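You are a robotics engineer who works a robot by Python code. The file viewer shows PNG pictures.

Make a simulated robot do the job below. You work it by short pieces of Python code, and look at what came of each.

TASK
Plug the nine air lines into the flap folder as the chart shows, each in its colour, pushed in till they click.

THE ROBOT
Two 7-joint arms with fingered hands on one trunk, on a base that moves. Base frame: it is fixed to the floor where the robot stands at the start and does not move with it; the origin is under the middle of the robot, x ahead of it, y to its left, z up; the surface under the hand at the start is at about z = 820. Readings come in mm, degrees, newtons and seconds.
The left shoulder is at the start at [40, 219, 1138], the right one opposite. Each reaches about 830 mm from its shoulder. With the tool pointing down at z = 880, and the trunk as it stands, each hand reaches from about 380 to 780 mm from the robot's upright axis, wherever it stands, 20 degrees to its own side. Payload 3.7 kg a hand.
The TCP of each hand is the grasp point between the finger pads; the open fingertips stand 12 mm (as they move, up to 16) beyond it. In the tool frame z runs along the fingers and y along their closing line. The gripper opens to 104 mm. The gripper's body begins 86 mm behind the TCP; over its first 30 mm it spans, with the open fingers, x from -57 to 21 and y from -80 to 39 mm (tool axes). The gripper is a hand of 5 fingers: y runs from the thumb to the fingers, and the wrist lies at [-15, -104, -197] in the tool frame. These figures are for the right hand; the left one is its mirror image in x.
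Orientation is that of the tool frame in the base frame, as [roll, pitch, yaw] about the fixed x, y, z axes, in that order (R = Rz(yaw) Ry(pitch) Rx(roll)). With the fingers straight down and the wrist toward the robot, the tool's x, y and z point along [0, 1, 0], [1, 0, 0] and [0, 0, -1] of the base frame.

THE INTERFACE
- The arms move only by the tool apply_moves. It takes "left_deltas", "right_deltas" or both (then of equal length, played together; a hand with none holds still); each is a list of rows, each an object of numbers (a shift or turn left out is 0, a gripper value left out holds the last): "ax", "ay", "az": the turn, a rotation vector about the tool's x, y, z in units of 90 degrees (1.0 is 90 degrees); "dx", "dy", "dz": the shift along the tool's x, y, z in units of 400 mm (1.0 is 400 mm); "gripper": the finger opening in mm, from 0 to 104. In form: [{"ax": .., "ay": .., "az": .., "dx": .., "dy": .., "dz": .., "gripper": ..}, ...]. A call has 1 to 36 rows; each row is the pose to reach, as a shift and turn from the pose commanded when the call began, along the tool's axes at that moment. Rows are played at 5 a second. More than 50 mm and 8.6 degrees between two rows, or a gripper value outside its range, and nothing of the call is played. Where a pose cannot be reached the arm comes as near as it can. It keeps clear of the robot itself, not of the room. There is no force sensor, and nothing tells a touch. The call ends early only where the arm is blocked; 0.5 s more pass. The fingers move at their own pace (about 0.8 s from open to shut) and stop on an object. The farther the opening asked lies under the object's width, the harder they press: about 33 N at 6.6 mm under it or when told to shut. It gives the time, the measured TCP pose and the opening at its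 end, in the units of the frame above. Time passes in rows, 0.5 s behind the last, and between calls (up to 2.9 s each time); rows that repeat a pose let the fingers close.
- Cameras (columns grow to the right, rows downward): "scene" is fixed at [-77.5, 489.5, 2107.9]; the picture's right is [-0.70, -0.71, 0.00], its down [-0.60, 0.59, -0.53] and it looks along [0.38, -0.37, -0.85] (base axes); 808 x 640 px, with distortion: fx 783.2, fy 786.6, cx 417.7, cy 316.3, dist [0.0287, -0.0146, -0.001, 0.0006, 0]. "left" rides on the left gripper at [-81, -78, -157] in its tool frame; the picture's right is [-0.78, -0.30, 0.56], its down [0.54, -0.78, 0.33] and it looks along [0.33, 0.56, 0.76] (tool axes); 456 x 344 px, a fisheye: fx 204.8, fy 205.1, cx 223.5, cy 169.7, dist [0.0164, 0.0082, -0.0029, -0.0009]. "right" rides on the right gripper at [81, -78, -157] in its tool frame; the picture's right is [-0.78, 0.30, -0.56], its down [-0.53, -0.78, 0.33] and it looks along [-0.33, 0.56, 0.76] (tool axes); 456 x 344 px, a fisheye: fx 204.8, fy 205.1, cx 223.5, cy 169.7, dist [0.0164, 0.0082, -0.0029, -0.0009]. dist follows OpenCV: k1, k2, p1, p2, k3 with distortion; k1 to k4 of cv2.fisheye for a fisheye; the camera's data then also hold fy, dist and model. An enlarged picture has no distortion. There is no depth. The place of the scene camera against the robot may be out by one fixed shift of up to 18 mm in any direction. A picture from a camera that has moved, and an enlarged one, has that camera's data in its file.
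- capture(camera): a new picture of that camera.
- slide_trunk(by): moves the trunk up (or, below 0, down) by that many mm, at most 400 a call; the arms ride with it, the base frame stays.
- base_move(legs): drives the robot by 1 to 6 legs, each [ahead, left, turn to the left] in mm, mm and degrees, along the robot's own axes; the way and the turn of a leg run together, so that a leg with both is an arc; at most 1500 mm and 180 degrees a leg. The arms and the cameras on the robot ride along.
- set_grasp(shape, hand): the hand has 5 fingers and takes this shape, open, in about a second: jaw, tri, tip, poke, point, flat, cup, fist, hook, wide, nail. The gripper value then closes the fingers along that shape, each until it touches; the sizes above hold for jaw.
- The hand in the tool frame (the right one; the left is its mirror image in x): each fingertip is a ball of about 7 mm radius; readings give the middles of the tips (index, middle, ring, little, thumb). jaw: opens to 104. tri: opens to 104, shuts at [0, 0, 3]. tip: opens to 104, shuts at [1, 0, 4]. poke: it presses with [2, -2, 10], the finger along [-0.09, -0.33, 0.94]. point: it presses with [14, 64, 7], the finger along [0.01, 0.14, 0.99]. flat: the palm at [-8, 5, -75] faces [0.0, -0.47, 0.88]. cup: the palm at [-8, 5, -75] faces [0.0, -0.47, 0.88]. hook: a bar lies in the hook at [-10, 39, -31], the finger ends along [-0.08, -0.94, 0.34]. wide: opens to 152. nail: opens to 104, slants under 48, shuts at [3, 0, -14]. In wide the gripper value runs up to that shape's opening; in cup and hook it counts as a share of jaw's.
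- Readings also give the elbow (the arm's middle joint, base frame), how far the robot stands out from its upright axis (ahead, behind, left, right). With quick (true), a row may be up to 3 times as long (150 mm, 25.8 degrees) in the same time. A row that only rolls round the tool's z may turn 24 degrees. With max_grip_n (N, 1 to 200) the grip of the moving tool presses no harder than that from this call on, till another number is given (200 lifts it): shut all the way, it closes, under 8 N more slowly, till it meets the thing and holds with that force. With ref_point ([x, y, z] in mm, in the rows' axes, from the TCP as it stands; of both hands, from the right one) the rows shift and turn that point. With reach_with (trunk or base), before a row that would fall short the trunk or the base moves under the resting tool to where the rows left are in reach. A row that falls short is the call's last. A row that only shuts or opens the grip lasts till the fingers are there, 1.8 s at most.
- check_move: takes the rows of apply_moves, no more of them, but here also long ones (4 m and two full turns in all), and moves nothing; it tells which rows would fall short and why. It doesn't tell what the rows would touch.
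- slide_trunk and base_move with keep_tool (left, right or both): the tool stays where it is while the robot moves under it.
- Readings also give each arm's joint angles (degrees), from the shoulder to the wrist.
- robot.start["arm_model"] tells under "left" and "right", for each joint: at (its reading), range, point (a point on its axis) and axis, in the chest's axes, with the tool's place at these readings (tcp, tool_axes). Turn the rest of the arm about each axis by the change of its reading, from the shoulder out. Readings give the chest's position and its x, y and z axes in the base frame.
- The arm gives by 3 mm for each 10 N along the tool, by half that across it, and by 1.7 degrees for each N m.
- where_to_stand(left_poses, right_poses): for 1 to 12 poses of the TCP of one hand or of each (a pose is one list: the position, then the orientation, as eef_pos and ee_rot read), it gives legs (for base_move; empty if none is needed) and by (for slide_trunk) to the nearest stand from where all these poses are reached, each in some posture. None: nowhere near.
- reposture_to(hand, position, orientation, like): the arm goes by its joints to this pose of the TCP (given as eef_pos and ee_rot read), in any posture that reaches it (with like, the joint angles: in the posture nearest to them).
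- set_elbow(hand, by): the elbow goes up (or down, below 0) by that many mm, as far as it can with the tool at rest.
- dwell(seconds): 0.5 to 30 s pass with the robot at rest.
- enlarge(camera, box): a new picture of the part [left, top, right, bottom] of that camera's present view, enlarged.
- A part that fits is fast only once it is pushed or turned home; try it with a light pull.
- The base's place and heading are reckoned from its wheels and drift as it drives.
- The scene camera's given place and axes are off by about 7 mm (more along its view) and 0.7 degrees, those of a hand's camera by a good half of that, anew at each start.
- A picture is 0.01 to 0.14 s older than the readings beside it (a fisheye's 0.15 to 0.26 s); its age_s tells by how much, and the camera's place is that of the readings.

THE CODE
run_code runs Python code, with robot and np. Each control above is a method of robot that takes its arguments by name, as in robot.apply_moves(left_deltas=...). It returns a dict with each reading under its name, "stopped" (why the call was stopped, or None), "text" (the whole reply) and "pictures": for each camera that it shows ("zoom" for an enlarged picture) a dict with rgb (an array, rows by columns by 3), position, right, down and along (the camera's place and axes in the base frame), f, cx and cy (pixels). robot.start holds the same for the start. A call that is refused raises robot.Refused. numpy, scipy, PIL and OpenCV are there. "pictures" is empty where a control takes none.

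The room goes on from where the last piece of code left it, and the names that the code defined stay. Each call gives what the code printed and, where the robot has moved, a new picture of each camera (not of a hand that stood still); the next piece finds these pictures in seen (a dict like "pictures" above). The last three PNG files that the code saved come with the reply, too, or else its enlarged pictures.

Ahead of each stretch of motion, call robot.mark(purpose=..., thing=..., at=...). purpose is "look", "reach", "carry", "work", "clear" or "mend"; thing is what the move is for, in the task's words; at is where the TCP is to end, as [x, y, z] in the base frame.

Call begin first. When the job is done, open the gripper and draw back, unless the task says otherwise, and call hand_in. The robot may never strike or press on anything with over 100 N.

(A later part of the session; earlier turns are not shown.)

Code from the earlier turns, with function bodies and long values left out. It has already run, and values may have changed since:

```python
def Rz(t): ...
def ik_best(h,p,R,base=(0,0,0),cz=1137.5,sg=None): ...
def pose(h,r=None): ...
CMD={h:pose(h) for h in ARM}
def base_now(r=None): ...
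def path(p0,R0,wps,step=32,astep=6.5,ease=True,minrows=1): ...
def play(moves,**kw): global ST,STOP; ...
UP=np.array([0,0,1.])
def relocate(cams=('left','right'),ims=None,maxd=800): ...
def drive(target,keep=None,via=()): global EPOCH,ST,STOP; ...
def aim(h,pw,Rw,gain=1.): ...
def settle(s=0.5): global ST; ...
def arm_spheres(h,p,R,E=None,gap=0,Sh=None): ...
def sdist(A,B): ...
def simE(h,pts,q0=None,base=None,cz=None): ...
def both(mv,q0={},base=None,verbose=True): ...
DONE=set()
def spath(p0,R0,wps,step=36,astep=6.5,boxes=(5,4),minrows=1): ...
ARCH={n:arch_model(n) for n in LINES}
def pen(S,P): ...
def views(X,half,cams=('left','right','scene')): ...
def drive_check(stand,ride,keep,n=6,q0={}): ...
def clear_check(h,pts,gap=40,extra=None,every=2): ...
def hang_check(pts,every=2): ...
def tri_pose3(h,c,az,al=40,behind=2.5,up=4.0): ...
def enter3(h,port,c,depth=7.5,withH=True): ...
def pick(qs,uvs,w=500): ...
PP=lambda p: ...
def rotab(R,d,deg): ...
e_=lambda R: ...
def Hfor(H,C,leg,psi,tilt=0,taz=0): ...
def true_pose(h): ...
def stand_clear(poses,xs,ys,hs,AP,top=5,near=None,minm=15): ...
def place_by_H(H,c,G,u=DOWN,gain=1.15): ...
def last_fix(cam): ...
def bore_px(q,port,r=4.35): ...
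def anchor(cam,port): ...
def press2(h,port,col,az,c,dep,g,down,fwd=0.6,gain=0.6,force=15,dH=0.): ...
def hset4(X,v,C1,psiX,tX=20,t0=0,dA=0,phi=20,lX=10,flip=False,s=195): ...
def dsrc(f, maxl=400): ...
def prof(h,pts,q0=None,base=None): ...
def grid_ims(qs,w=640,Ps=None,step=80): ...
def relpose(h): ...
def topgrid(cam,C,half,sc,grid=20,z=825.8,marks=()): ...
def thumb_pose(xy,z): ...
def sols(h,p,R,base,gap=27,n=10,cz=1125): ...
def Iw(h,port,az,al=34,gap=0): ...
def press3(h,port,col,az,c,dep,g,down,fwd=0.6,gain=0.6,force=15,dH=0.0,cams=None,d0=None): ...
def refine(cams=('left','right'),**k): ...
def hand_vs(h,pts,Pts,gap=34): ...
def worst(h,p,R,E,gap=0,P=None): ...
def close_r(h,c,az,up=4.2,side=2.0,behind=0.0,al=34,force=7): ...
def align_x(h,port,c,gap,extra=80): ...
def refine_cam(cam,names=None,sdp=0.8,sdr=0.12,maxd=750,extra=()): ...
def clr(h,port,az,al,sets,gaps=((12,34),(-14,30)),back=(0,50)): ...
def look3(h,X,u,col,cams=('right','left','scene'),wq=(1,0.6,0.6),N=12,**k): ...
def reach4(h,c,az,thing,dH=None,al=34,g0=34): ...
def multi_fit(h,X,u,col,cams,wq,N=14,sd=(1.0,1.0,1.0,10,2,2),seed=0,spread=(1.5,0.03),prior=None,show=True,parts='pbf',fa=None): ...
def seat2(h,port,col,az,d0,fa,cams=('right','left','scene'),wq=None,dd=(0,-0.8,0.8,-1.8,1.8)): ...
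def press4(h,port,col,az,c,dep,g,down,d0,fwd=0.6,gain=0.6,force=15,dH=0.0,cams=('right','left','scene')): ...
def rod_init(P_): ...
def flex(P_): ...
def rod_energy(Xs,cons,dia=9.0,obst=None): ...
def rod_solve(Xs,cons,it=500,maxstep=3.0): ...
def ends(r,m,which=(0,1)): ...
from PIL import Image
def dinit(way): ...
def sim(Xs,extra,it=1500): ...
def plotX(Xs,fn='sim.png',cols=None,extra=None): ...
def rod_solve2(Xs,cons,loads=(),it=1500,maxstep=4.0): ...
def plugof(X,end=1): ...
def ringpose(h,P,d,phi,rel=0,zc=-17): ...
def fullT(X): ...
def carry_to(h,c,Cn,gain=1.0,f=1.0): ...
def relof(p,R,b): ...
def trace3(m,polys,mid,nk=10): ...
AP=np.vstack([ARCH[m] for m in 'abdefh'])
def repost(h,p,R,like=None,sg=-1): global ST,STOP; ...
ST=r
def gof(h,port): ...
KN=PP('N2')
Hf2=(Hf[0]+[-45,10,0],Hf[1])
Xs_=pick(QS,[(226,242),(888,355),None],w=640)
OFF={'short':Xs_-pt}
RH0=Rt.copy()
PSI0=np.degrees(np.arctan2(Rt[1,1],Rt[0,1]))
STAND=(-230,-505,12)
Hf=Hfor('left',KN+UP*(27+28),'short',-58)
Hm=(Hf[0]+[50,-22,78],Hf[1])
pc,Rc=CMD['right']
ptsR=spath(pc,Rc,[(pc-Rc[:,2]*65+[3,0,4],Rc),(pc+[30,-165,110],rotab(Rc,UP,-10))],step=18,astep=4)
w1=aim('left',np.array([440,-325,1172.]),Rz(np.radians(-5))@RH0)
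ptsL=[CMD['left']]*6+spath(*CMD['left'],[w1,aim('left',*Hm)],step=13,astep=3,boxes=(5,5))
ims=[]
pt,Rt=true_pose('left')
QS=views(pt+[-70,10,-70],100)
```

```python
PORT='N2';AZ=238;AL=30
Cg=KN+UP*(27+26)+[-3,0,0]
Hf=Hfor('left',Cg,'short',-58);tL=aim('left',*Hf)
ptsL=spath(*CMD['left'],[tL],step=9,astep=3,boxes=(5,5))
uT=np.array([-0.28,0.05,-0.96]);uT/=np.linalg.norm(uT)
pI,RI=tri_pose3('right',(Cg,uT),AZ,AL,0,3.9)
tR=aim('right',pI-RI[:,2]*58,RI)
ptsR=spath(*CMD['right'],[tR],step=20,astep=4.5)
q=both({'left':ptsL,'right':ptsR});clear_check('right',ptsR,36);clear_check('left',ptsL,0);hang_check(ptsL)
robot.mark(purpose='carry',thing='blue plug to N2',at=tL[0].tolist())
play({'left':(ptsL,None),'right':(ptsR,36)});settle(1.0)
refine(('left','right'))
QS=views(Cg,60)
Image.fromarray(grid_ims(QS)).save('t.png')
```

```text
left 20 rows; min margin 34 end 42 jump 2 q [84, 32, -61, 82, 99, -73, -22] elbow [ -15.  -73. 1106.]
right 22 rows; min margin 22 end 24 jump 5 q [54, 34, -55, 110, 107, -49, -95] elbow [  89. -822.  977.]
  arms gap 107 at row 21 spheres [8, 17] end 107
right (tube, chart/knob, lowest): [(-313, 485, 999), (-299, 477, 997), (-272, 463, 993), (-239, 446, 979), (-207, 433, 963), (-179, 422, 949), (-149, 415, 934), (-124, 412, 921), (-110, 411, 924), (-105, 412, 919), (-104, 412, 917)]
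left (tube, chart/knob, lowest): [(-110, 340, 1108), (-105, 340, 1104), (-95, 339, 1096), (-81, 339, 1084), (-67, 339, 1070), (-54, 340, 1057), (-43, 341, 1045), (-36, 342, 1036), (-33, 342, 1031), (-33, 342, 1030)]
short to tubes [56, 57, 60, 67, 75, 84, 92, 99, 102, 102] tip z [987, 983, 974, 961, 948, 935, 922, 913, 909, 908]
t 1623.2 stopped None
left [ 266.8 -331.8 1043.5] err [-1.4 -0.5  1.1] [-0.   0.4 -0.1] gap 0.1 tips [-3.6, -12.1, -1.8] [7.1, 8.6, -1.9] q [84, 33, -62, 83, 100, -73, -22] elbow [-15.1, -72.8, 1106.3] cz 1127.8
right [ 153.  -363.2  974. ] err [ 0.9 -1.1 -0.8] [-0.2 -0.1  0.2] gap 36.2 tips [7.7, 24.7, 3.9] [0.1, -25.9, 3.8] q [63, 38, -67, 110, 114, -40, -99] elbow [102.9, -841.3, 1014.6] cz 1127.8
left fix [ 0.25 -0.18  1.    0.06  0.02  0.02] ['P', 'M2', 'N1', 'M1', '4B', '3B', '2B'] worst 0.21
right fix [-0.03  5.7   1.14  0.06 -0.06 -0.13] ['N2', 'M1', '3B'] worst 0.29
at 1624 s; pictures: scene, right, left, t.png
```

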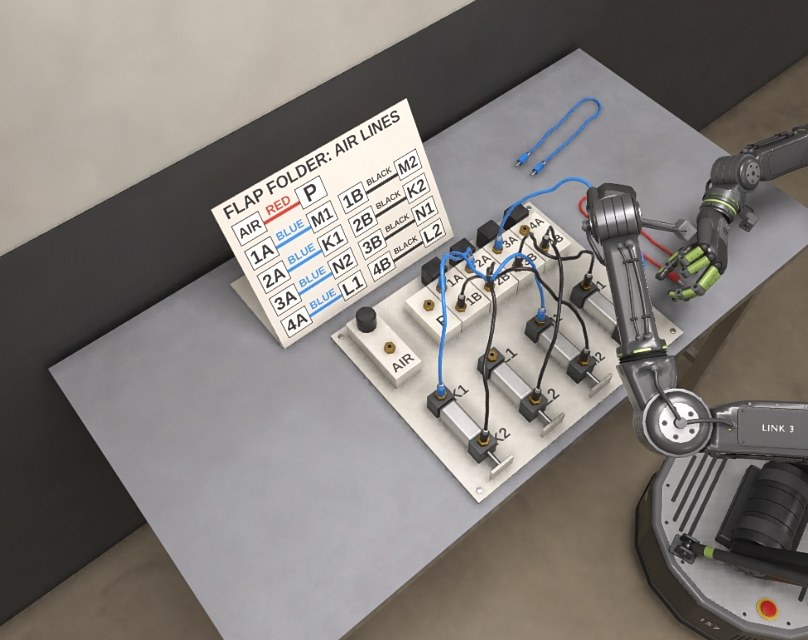

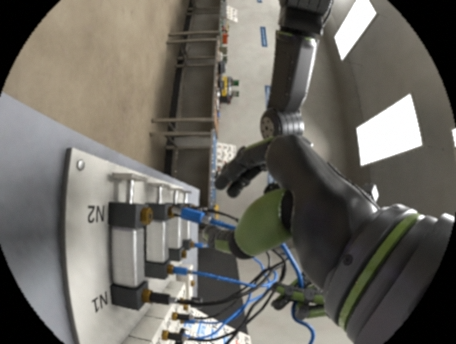

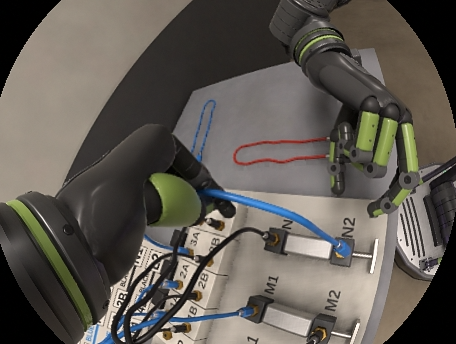

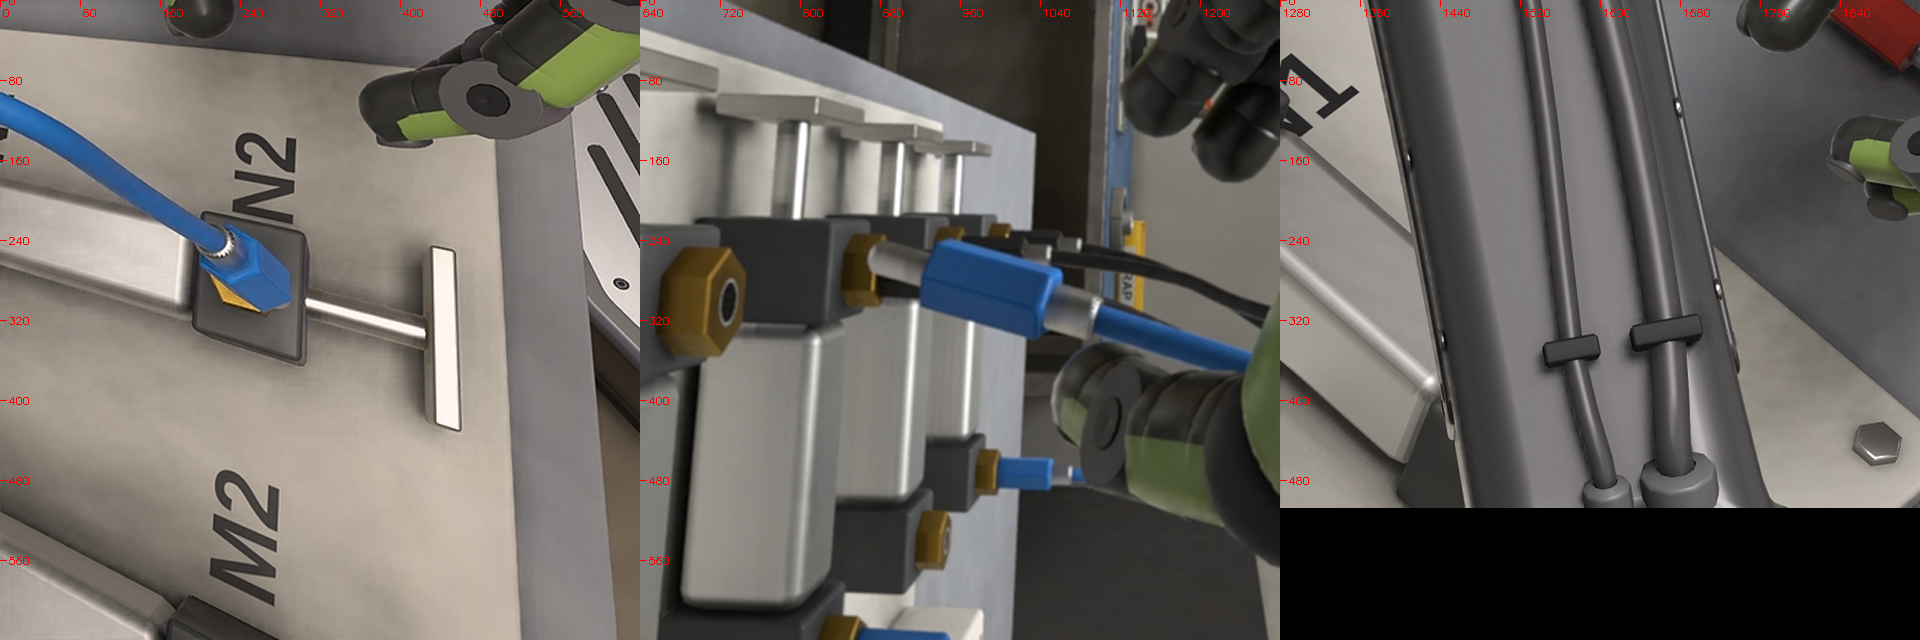

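```python
Xc=pick(QS,[(250,272),(990,289),None],w=640)
c=look3('right',Xc,uT,'blue',cams=('right','left'),wq=(1,0.8),N=14,spread=(2.0,0.07))
```

```text
picked [ 186.2 -311.3  937.2] [0.8 0.8]
right fix [-0.15  5.35  1.44  0.   -0.01 -0.16] ['N2', 'N1', 'M2', 'M1', '3B', '2B', 'L1'] worst 0.16
left fix [0.31 0.07 1.15 0.02 0.02 0.02] ['P', 'M2', 'N1', 'M1', '4B', '3B', '2B'] worst 0.21
1.237 [ 186.5 -312.1  937.8] [-0.21   0.123 -0.97 ] 59
1.237 [ 186.5 -312.1  937.8] [-0.211  0.122 -0.97 ] 59
1.237 [ 186.5 -312.1  937.8] [-0.21   0.123 -0.97 ] 59
1.237 [ 186.5 -312.1  937.8] [-0.211  0.122 -0.97 ] 59
axis ahead of the grip 47.8, sideways 2.9, grip above centre 36.2, alpha 35.9 beta -1.0 | tips (up,fwd,side) [[30.1, -52.9, 22.3], [43.5, -43.4, 23.6], [35.5, -48.5, -28.4]]
N2 tip: forward 0.16 sideways 11.47 height 27.52 | lean forward -0.4 sideways 13.9
at 1624 s; pictures: t.png
```

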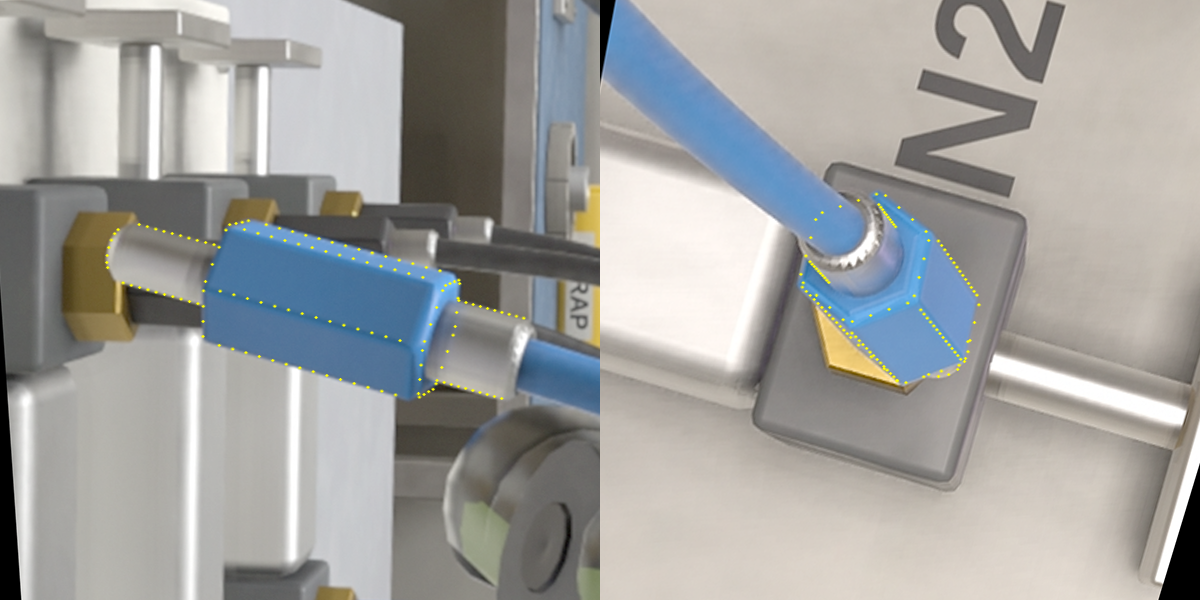

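```python
b=base_now()[0];SL=arm_spheres('left',*true_pose('left'),None,0)
for az in (212,220,258,266):
    p,R=tri_pose3('right',c,az,AL,0,3.9);t=aim('right',p,R);_,p2,R2=Iw('right','N2',az,AL,-14);t2=aim('right',p2,R2)
    pts=path(*CMD['right'],[t,t2],step=16);O=simE('right',pts)
    print(az,round(min(o[2] for o in O)),O[-1][0].round(),'hands',round(sdist(arm_spheres('right',p2,R2,None,20),SL+[-40,10,-10,0])[0]),'low',round((lambda S:(S[:,2]-S[:,3]).min())(arm_spheres('right',p2,R2,None,20))))
```

```text
212 26 [ 60.  28. -81. 118.  26. -39. -29.] hands 88 low 889
220 25 [ 57.  29. -76. 115.  45. -34. -51.] hands 88 low 889
258 25 [  62.   25.  -70.   87.  122.  -56. -137.] hands 67 low 889
266 27 [  61.   20.  -66.   79.  123.  -69. -143.] hands 60 low 889
at 1624 s; pictures: none, as the robot has not moved
```

```python
AZ=266
cn=reach4('right',c,AZ,'blue plug for N2',dH=np.array([2,-2,-10.]),al=AL,g0=36)
c=look3('right',cn[0],cn[1],'blue',cams=('right','left'),wq=(1,0.8),N=8,fa=59)
```

```text
t 1626.2 stopped None
right [ 170.8 -317.9  932.8] err [-1.2  1.  -0.3] [-0.1  0.2  0.2] gap 25.7 tips [9.5, 21.2, 3.9] [0.2, -20.3, 3.2] q [57, 18, -59, 76, 131, -72, -142] elbow [109.8, -740.9, 967.6] cz 1125.7
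left [ 268.6 -334.1 1032.8] err [-1.6 -0.8  0.4] [-0.   0.4 -0.1] gap 0.1 tips [-5.3, -12.2, -3.0] [7.1, 8.6, -1.9] q [83, 33, -62, 83, 99, -72, -22] elbow [-15.3, -71.1, 1104.2] cz 1125.7
right fix [-0.98  5.31  1.46  0.01  0.    0.13] ['K2'] worst 0.02
left fix [ 0.36 -0.4  -0.51 -0.07  0.14  0.02] ['P', 'M2', 'N1', 'M1', '4B', '3B', '2B'] worst 0.25
1.188 [ 190.1 -315.3  925.7] [-0.216  0.17  -0.961] 2
1.188 [ 190.1 -315.3  925.7] [-0.216  0.171 -0.961] 3
1.187 [ 190.1 -315.3  925.7] [-0.216  0.17  -0.962] 2
1.187 [ 190.1 -315.3  925.7] [-0.216  0.17  -0.961] 2
axis ahead of the grip 2.1, sideways -0.0, grip above centre 6.0, alpha 32.6 beta 0.3 | tips (up,fwd,side) [[-2.4, -7.7, 21.5], [12.6, 1.6, 21.5], [6.0, -3.3, -20.0]]
N2 tip: forward 3.80 sideways 6.52 height 15.61 | lean forward 8.9 sideways 13.0
at 1627 s; pictures: scene, right, left, t.png
```

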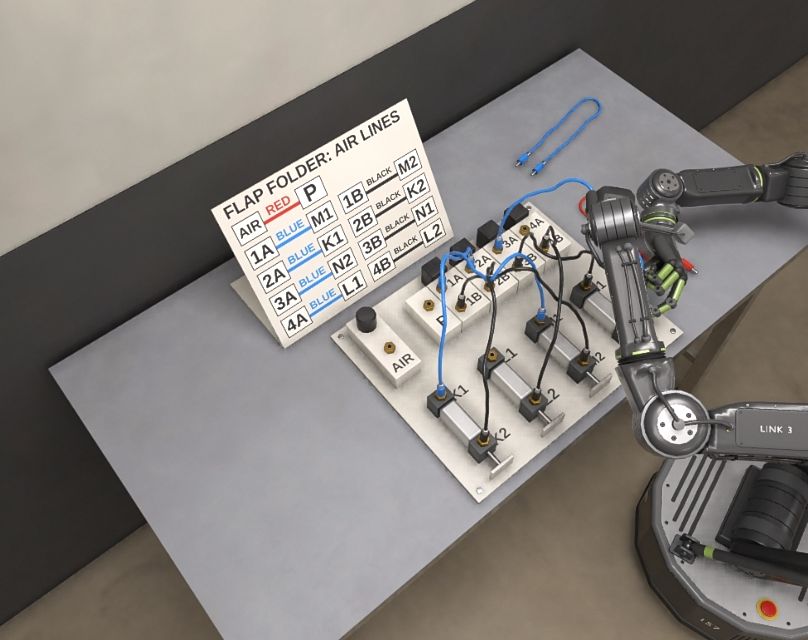

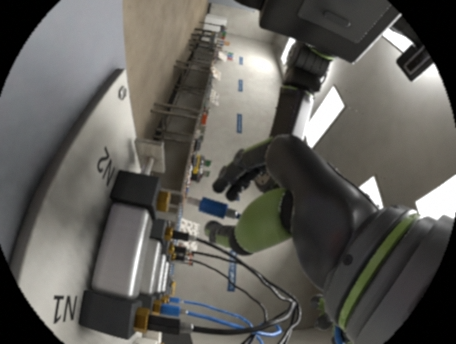

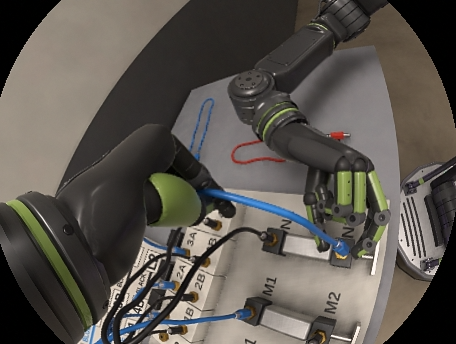

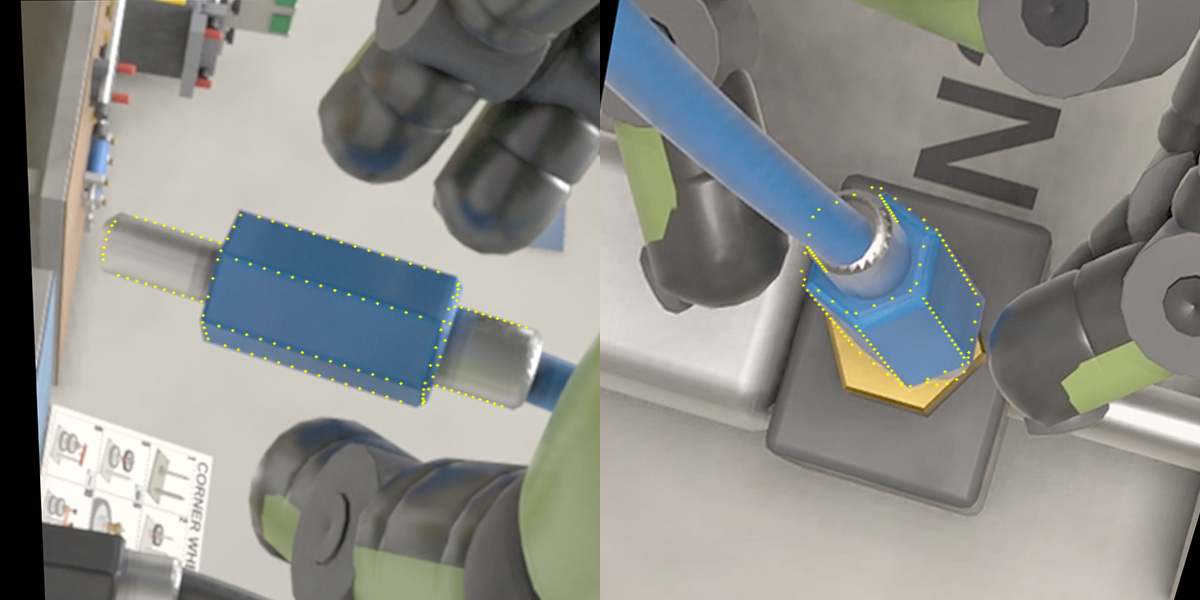

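```python
c=look3('right',c[0],c[1],'blue',cams=('right','left'),wq=(1,0.8),N=6,fa=2)
close_r('right',c,AZ,up=4.4,side=1.2,behind=-0.3,al=AL,force=8)
c=look3('right',c[0],c[1],'blue',cams=('right','left'),wq=(1,0.8),N=8,fa=0)
```

```text
right fix [-2.35  3.01  2.35 -0.08  0.02 -0.03] ['N2', 'M1', 'K2'] worst 0.09
left fix [ 0.19 -0.55 -0.49 -0.06  0.12  0.04] ['P', 'N2', 'M2', 'N1', 'M1', '4B', '3B'] worst 0.2
1.193 [ 188.9 -315.1  927.5] [-0.203  0.123 -0.971] 0
1.193 [ 188.9 -315.1  927.5] [-0.203  0.124 -0.971] 0
1.193 [ 188.9 -315.1  927.5] [-0.203  0.124 -0.971] 0
1.193 [ 188.9 -315.1  927.5] [-0.203  0.123 -0.971] 1
axis ahead of the grip -0.4, sideways -1.3, grip above centre 5.6, alpha 30.0 beta -0.7 | tips (up,fwd,side) [[-2.7, -4.9, 22.9], [12.8, 3.7, 22.6], [5.2, -0.8, -18.7]]
N2 tip: forward 2.72 sideways 7.24 height 17.15 | lean forward 6.2 sideways 12.1
last shift [-0.2  0.  -1.1]
t 1628.4 stopped None
right [ 171.9 -318.6  932. ] err [0.1 0.3 0.1] [-0.   0.1 -0. ] gap 7.7 tips [8.5, 9.2, 3.5] [-0.2, -14.2, 2.8] q [57, 18, -59, 76, 131, -72, -142] elbow [109.8, -740.9, 967.6] cz 1125.7
right fix [-4.35  5.33  3.39 -0.07 -0.05 -0.05] ['N1', 'N2', 'K2'] worst 0.09
left fix [-0.05 -0.5  -0.81 -0.06  0.07  0.02] ['P', 'M2', 'N1', 'M1', '4B', '3B', '2B'] worst 0.16
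0.968 [ 189.1 -312.9  927.9] [-0.197  0.226 -0.954] 2
0.967 [ 189.1 -312.9  927.9] [-0.197  0.225 -0.954] 4
0.967 [ 189.1 -312.9  927.9] [-0.197  0.225 -0.954] 2
0.967 [ 189.1 -312.9  927.9] [-0.198  0.226 -0.954] 2
axis ahead of the grip -0.1, sideways -1.6, grip above centre 4.0, alpha 36.0 beta -0.3 | tips (up,fwd,side) [[-3.8, -5.6, 10.8], [10.6, 4.0, 11.8], [4.5, -1.2, -12.3]]
N2 tip: forward 7.71 sideways 7.31 height 18.04 | lean forward 12.1 sideways 12.2
at 1629 s; pictures: scene, right, t.png
```

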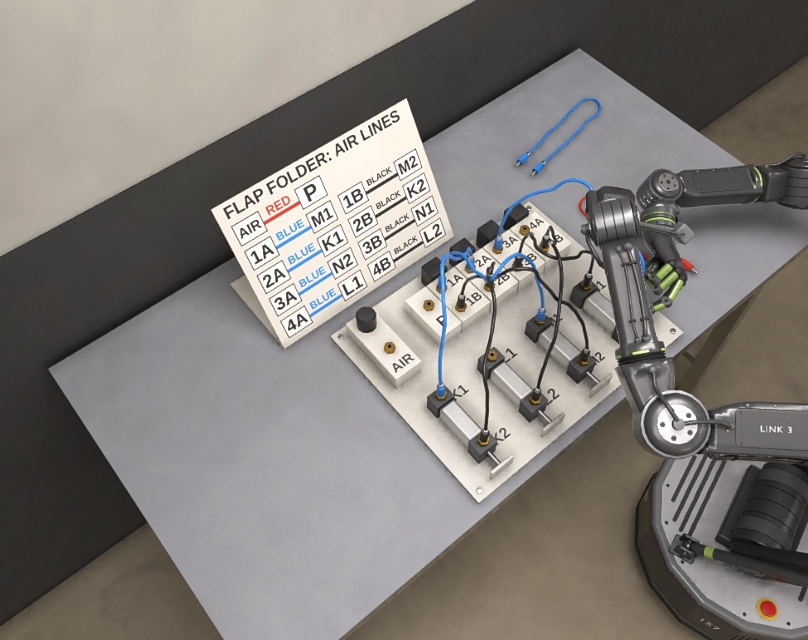

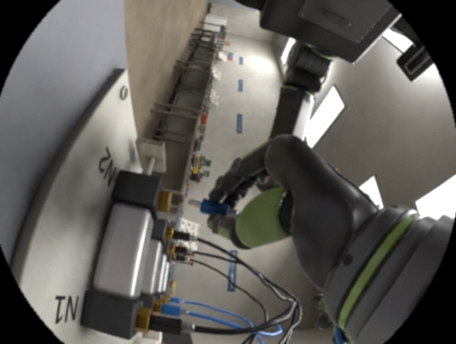

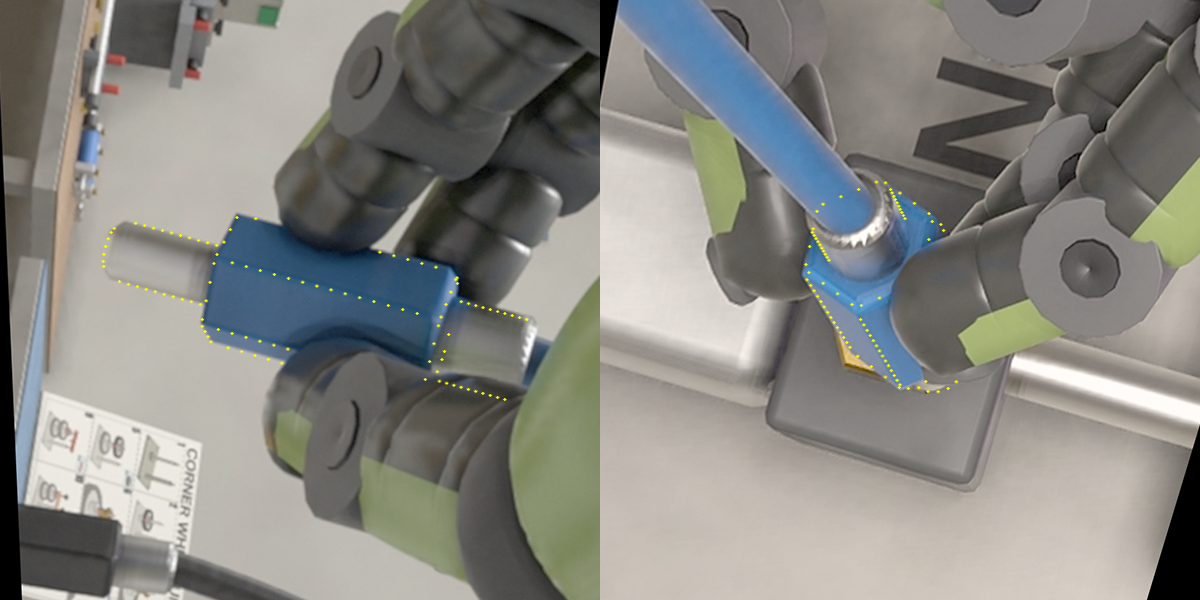

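```python
cn=align_x('right','N2',c,3.5,extra=95)
c=look3('right',cn[0],cn[1],'blue',cams=('right','left'),wq=(1,0.8),N=10,fa=2,spread=(1.5,0.05))
```

```text
t 1630.7 stopped None
right [ 171.7 -318.   918.8] err [-0.4  1.7 -0.4] [-0.1  0.2  0. ] gap 7.5 tips [9.2, 8.9, 4.2] [0.2, -12.9, 2.3] q [66, 19, -67, 82, 120, -69, -133] elbow [127.0, -739.9, 1009.9] cz 1127.9
left [ 246.8 -309.7 1020.4] err [-1.7 -1.1  0.2] [-0.1  0.1 -0.1] gap 0.1 tips [-5.3, -12.2, -3.0] [7.1, 8.6, -1.9] q [81, 39, -62, 89, 100, -71, -23] elbow [-39.9, -48.0, 1096.0] cz 1127.9
right fix [-2.37  4.34  0.91 -0.13 -0.06 -0.  ] ['N2', 'N1', 'M1', 'M2', 'L2', 'K1', 'K2'] worst 0.25
left fix [ 0.65 -1.9   0.05 -0.1   0.01  0.06] ['P', 'N1', 'M1', '3B', '2B', '1B', '2A'] worst 0.12
0.981 [ 190.  -316.2  914.1] [ 0.064 -0.117 -0.991] 6
0.98 [ 190.  -316.2  914.1] [ 0.064 -0.116 -0.991] 6
0.98 [ 190.  -316.2  914.1] [ 0.063 -0.116 -0.991] 5
0.959 [ 189.6 -314.9  914.1] [ 0.027 -0.011 -1.   ] 4
axis ahead of the grip -0.5, sideways -1.6, grip above centre 4.3, alpha 29.6 beta -4.6 | tips (up,fwd,side) [[-3.4, -4.3, 11.4], [13.2, 3.6, 11.2], [3.6, -1.5, -11.0]]
N2 tip: forward -4.29 sideways -1.51 height 3.20 | lean forward -6.4 sideways -4.1
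at 1631 s; pictures: scene, right, left, t.png
```

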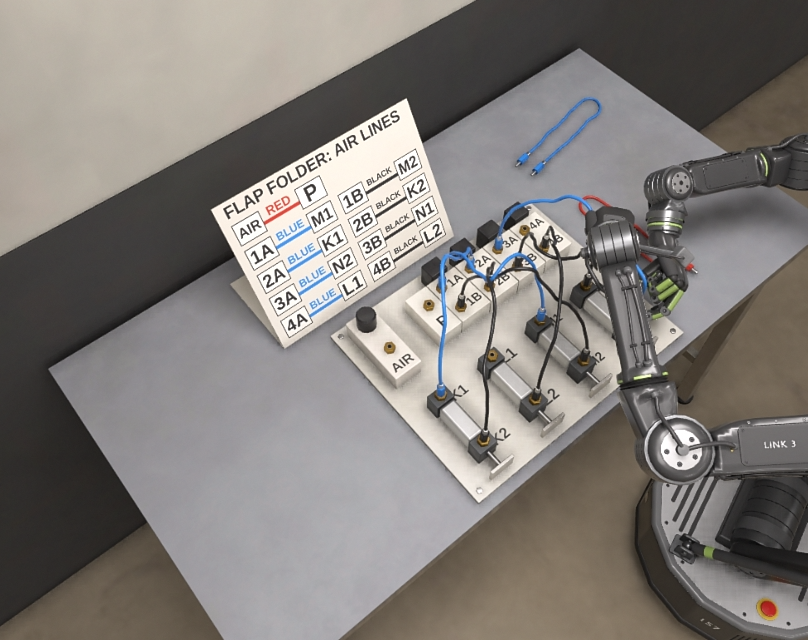

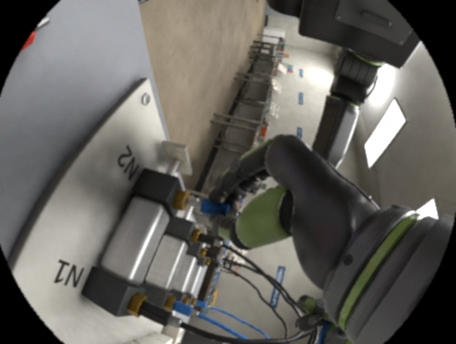

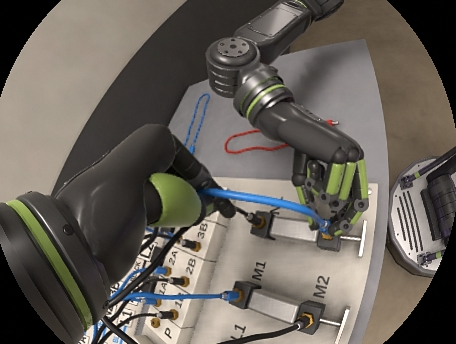

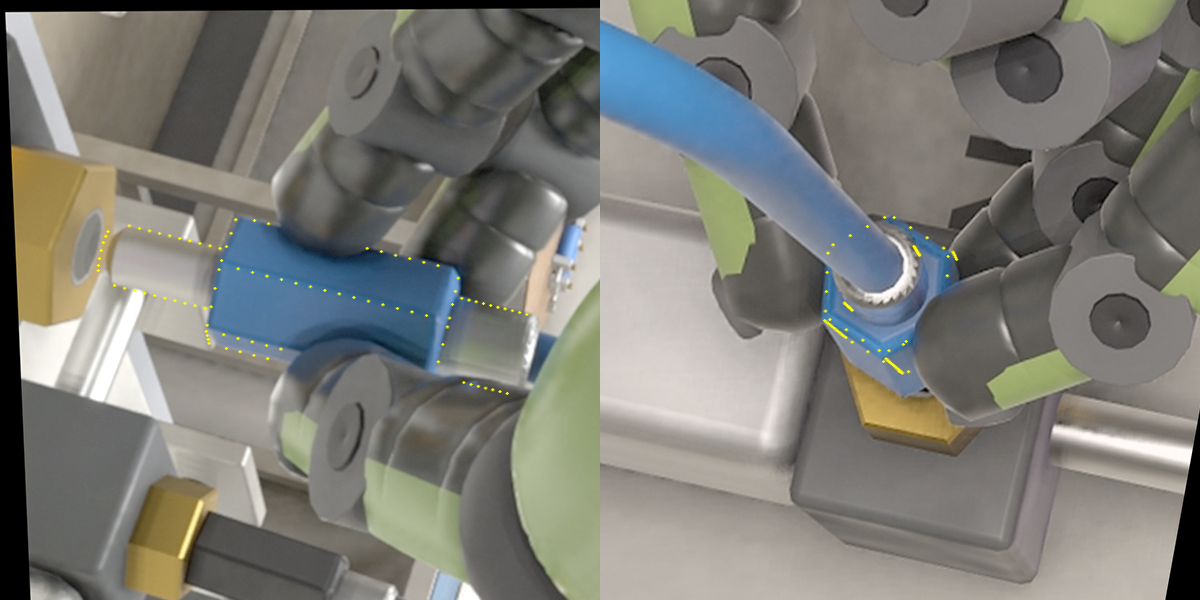

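```python
c=look3('right',np.array([189.6,-314.6,914.1]),np.array([0.02,0.01,-1.]),'blue',cams=('right','left'),wq=(1,1.0),N=8,fa=4,spread=(0.5,0.012),sd=(0.5,0.5,0.5,4,0.8,0.8))
```

```text
right fix [-2.22  4.08  1.18 -0.15 -0.06  0.02] ['N2', 'M1', 'M2', 'L2', 'K1', 'K2'] worst 0.17
left fix [ 0.7  -2.04  0.14 -0.07  0.03  0.06] ['P', 'N1', 'M1', '3B', '2B', '1B', '2A'] worst 0.07
1.02 [ 189.6 -314.9  914.2] [ 0.025 -0.008 -1.   ] 4
1.02 [ 189.6 -314.9  914.2] [ 0.026 -0.008 -1.   ] 4
1.02 [ 189.6 -314.9  914.2] [ 0.026 -0.008 -1.   ] 4
1.02 [ 189.6 -314.9  914.2] [ 0.026 -0.008 -1.   ] 4
axis ahead of the grip 0.7, sideways -1.2, grip above centre 4.1, alpha 35.7 beta -1.8 | tips (up,fwd,side) [[-3.5, -6.3, 10.6], [12.2, 3.3, 11.2], [4.3, -2.6, -11.5]]
N2 tip: forward -0.12 sideways 0.21 height 3.13 | lean forward -0.3 sideways -1.5
at 1631 s; pictures: t.png
```

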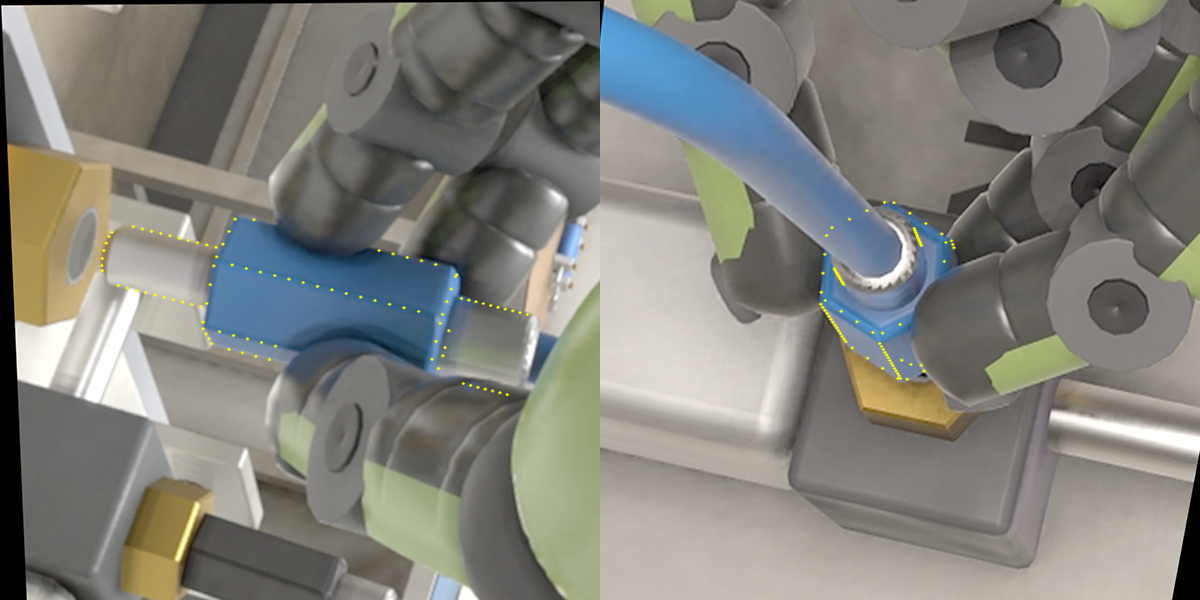

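```python
BE=pose('right')[0]-CMD['right'][0]
enter3('right','N2',c,depth=8.5)
settle(0.5)
c,dep,g=seat2('right','N2','blue',AZ,6.5,4,cams=('right','left'),wq=[1,1],dd=(0,-1,1,-2,2,-3))
```

```text
t 1632.6 stopped None
right [ 171.8 -318.6  908.3] err [-1.3  1.2  0.7] [-0.   0.2  0. ] gap 7.5 tips [9.2, 8.9, 4.2] [-0.5, -13.5, 3.5] q [64, 19, -67, 80, 120, -69, -134] elbow [123.6, -737.9, 1002.6] cz 1127.9
left [ 248.7 -307.9 1007.6] err [-0.8  0.8 -0.9] [-0.2  0.2 -0.1] gap 0.1 tips [-5.3, -12.2, -3.0] [7.1, 8.6, -1.9] q [79, 39, -62, 89, 100, -70, -24] elbow [-42.4, -49.6, 1089.0] cz 1127.9
right fix [-3.45  4.    1.89 -0.06  0.01  0.08] ['N2', 'M2'] worst 0.04
left fix [ 0.73 -0.34 -0.49  0.03  0.1   0.07] ['P', 'M2', 'N1', 'M1', '3B', '2B', '1B'] worst 0.1
N2 depth 7.0 lean fwd 0.0 side 0.2 flat 4 score 1.07 | grip fwd 0.3 side 1.4 up 23.0 alt [(1.07, np.float64(7.0)), (1.07, np.float64(7.0)), (1.07, np.float64(7.0)), (1.07, np.float64(7.0)), (1.07, np.float64(7.0))]
lag [-0.8 -0.6  0.8]
axis ahead of the grip -0.3, sideways -1.4, grip above centre 3.0, alpha 35.9 beta -0.2 | tips (up,fwd,side) [[-4.9, -5.4, 10.6], [10.7, 4.3, 11.7], [3.9, -1.5, -11.7]]
at 1633 s; pictures: scene, right, left, t.png
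```

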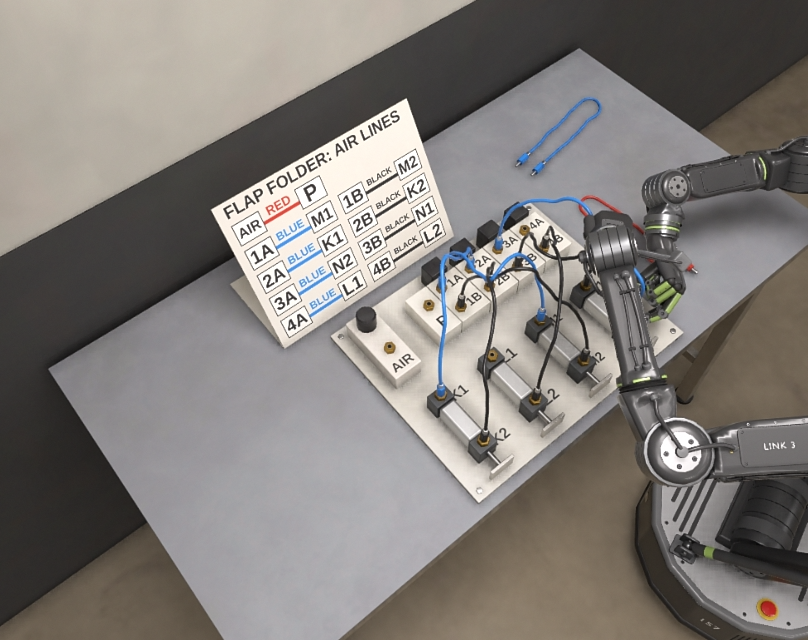

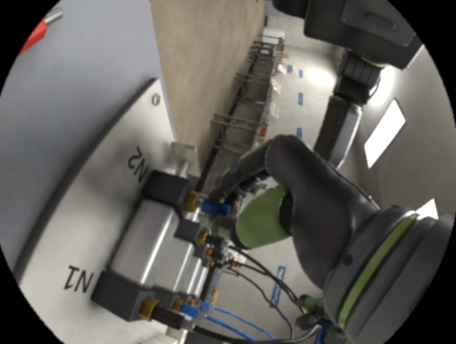

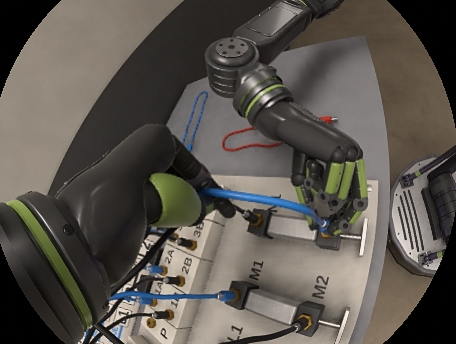

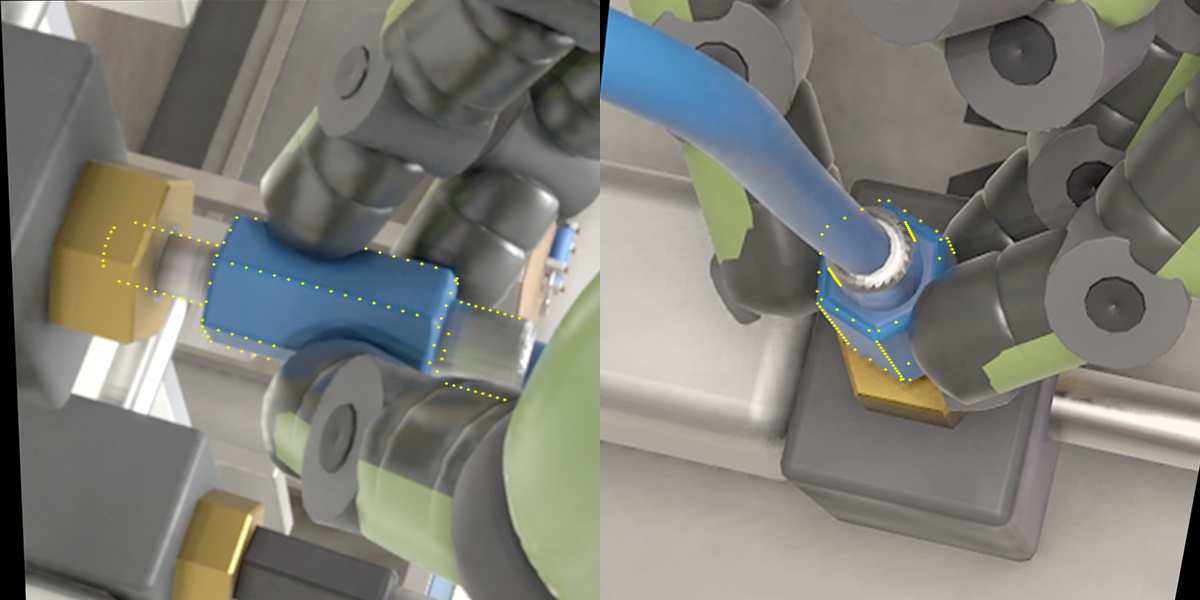

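```python
c,dep,g=press4('right','N2','blue',AZ,c,dep,g,down=9.5,d0=9.5,fwd=1.6,force=20,dH=4,cams=('right','left'))
```

```text
nudge [-0.1  0.   0. ] down 9.5
t 1634.3 stopped None
right [ 170.  -318.5  904.4] err [-3.1 -0.3  6.3] [0.4 0.1 0.1] gap 6.4 tips [8.9, 6.4, 3.7] [-1.6, -11.9, 2.1] q [64, 19, -67, 80, 119, -69, -135] elbow [122.3, -741.0, 1000.7] cz 1127.5
left [ 248.6 -308.6 1005.7] err [-0.9  0.1  1.2] [-0.2  0.2 -0.1] gap 0.1 tips [-4.3, -10.9, -2.4] [7.3, 8.0, -1.2] q [79, 39, -62, 89, 100, -70, -24] elbow [-42.8, -48.1, 1085.5] cz 1127.5
right fix [-2.75  3.93  1.27 -0.07 -0.11 -0.1 ] ['N1', 'N2', 'M1', 'M2'] worst 0.21
left fix [ 0.11 -0.18  0.02 -0.01  0.11 -0.07] ['P', 'M2', 'N1', 'M1', '3B', '2B', '1B'] worst 0.08
N2 depth 9.7 lean fwd -1.4 side -1.0 flat 5 score 1.16 | grip fwd -0.6 side 1.9 up 19.1 alt [(1.16, np.float64(9.7)), (1.16, np.float64(9.7)), (1.16, np.float64(9.7)), (1.16, np.float64(9.7)), (1.16, np.float64(9.7))]
lag [-2.6 -1.9  6.6]
axis ahead of the grip 1.0, sideways -1.2, grip above centre 1.8, alpha 34.2 beta -1.4 | tips (up,fwd,side) [[-5.5, -6.7, 8.1], [11.0, 4.0, 11.6], [3.6, -2.1, -10.4]]
at 1635 s; pictures: scene, right, left, t.png
```

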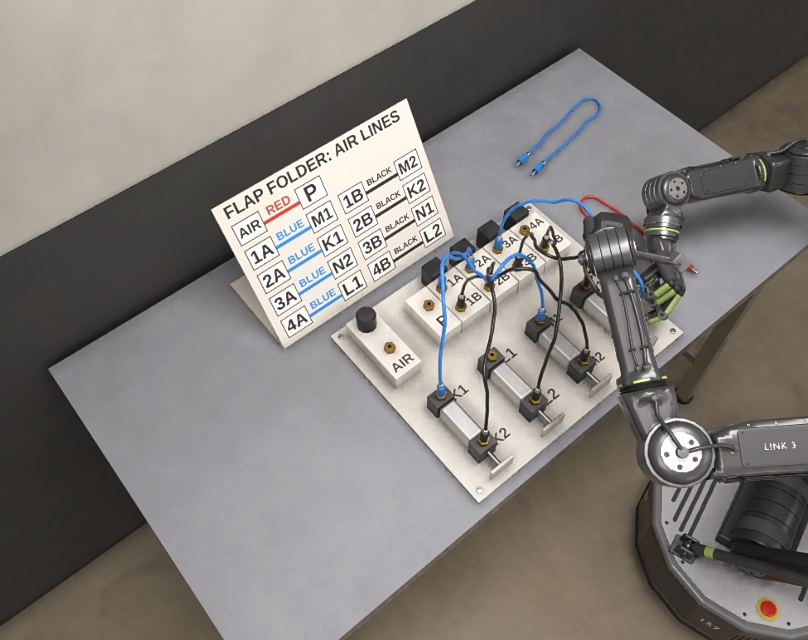

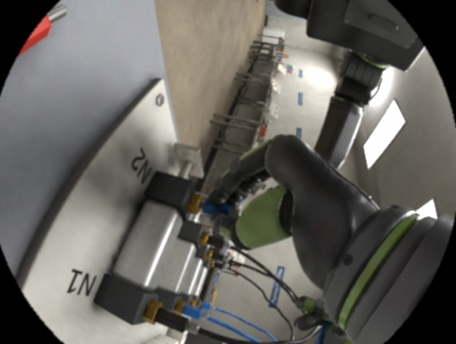

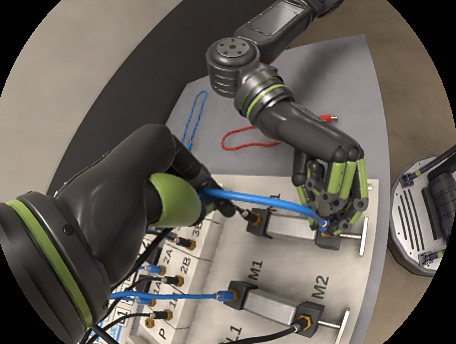

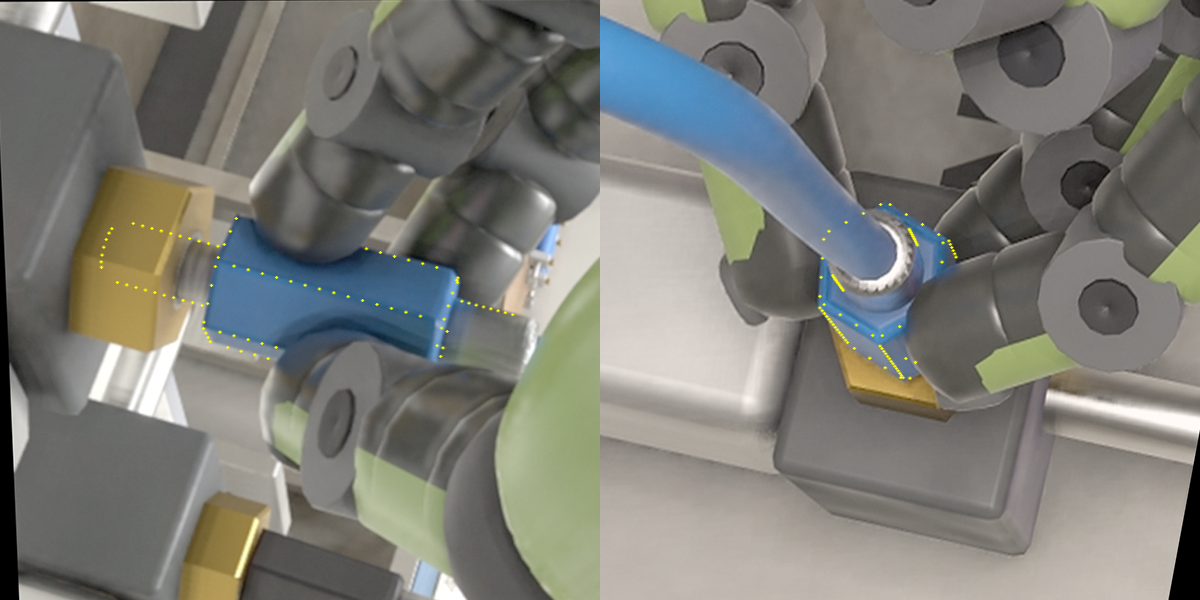

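```python
c,dep,g=press4('right','N2','blue',AZ,c,dep,g,down=8,d0=14.2,fwd=1.0,force=23,dH=4,cams=('right','left'))
```

```text
nudge [ 0.2 -0.4  0. ] down 8
t 1636.7 stopped None
right [ 171.5 -319.1  897.9] err [-1.9 -1.5  7.8] [0.4 0.1 0.2] gap 6.3 tips [6.1, 6.9, 3.2] [-2.8, -13.7, 2.3] q [63, 19, -67, 80, 119, -69, -136] elbow [124.6, -739.9, 993.8] cz 1127.7
left [ 249.3 -308.6 1000.6] err [-0.2  0.1  0.1] [-0.2  0.2 -0.1] gap 0.1 tips [-4.3, -10.9, -2.4] [7.3, 8.0, -1.2] q [78, 39, -62, 89, 100, -69, -24] elbow [-42.0, -47.7, 1088.2] cz 1127.7
right fix [-3.67  3.76  1.89  0.04 -0.03  0.02] ['N2', 'M2'] worst 0.02
left fix [-0.01  0.    0.39  0.    0.06  0.1 ] ['P', 'M2', 'N1', 'M1', '3B', '2B', '1B'] worst 0.11
N2 depth 14.1 lean fwd -1.2 side 0.7 flat 5 score 1.08 | grip fwd -0.3 side 2.0 up 12.5 alt [(1.08, np.float64(14.1)), (1.08, np.float64(14.1)), (1.08, np.float64(14.1)), (1.08, np.float64(14.1)), (1.08, np.float64(14.1))]
lag [-1.5 -3.2  8.2]
axis ahead of the grip 0.7, sideways -2.0, grip above centre -0.4, alpha 34.2 beta 0.5 | tips (up,fwd,side) [[-5.4, -5.2, 9.2], [12.5, 5.7, 10.8], [2.7, -0.9, -11.3]]
at 1637 s; pictures: scene, right, left, t.png
```

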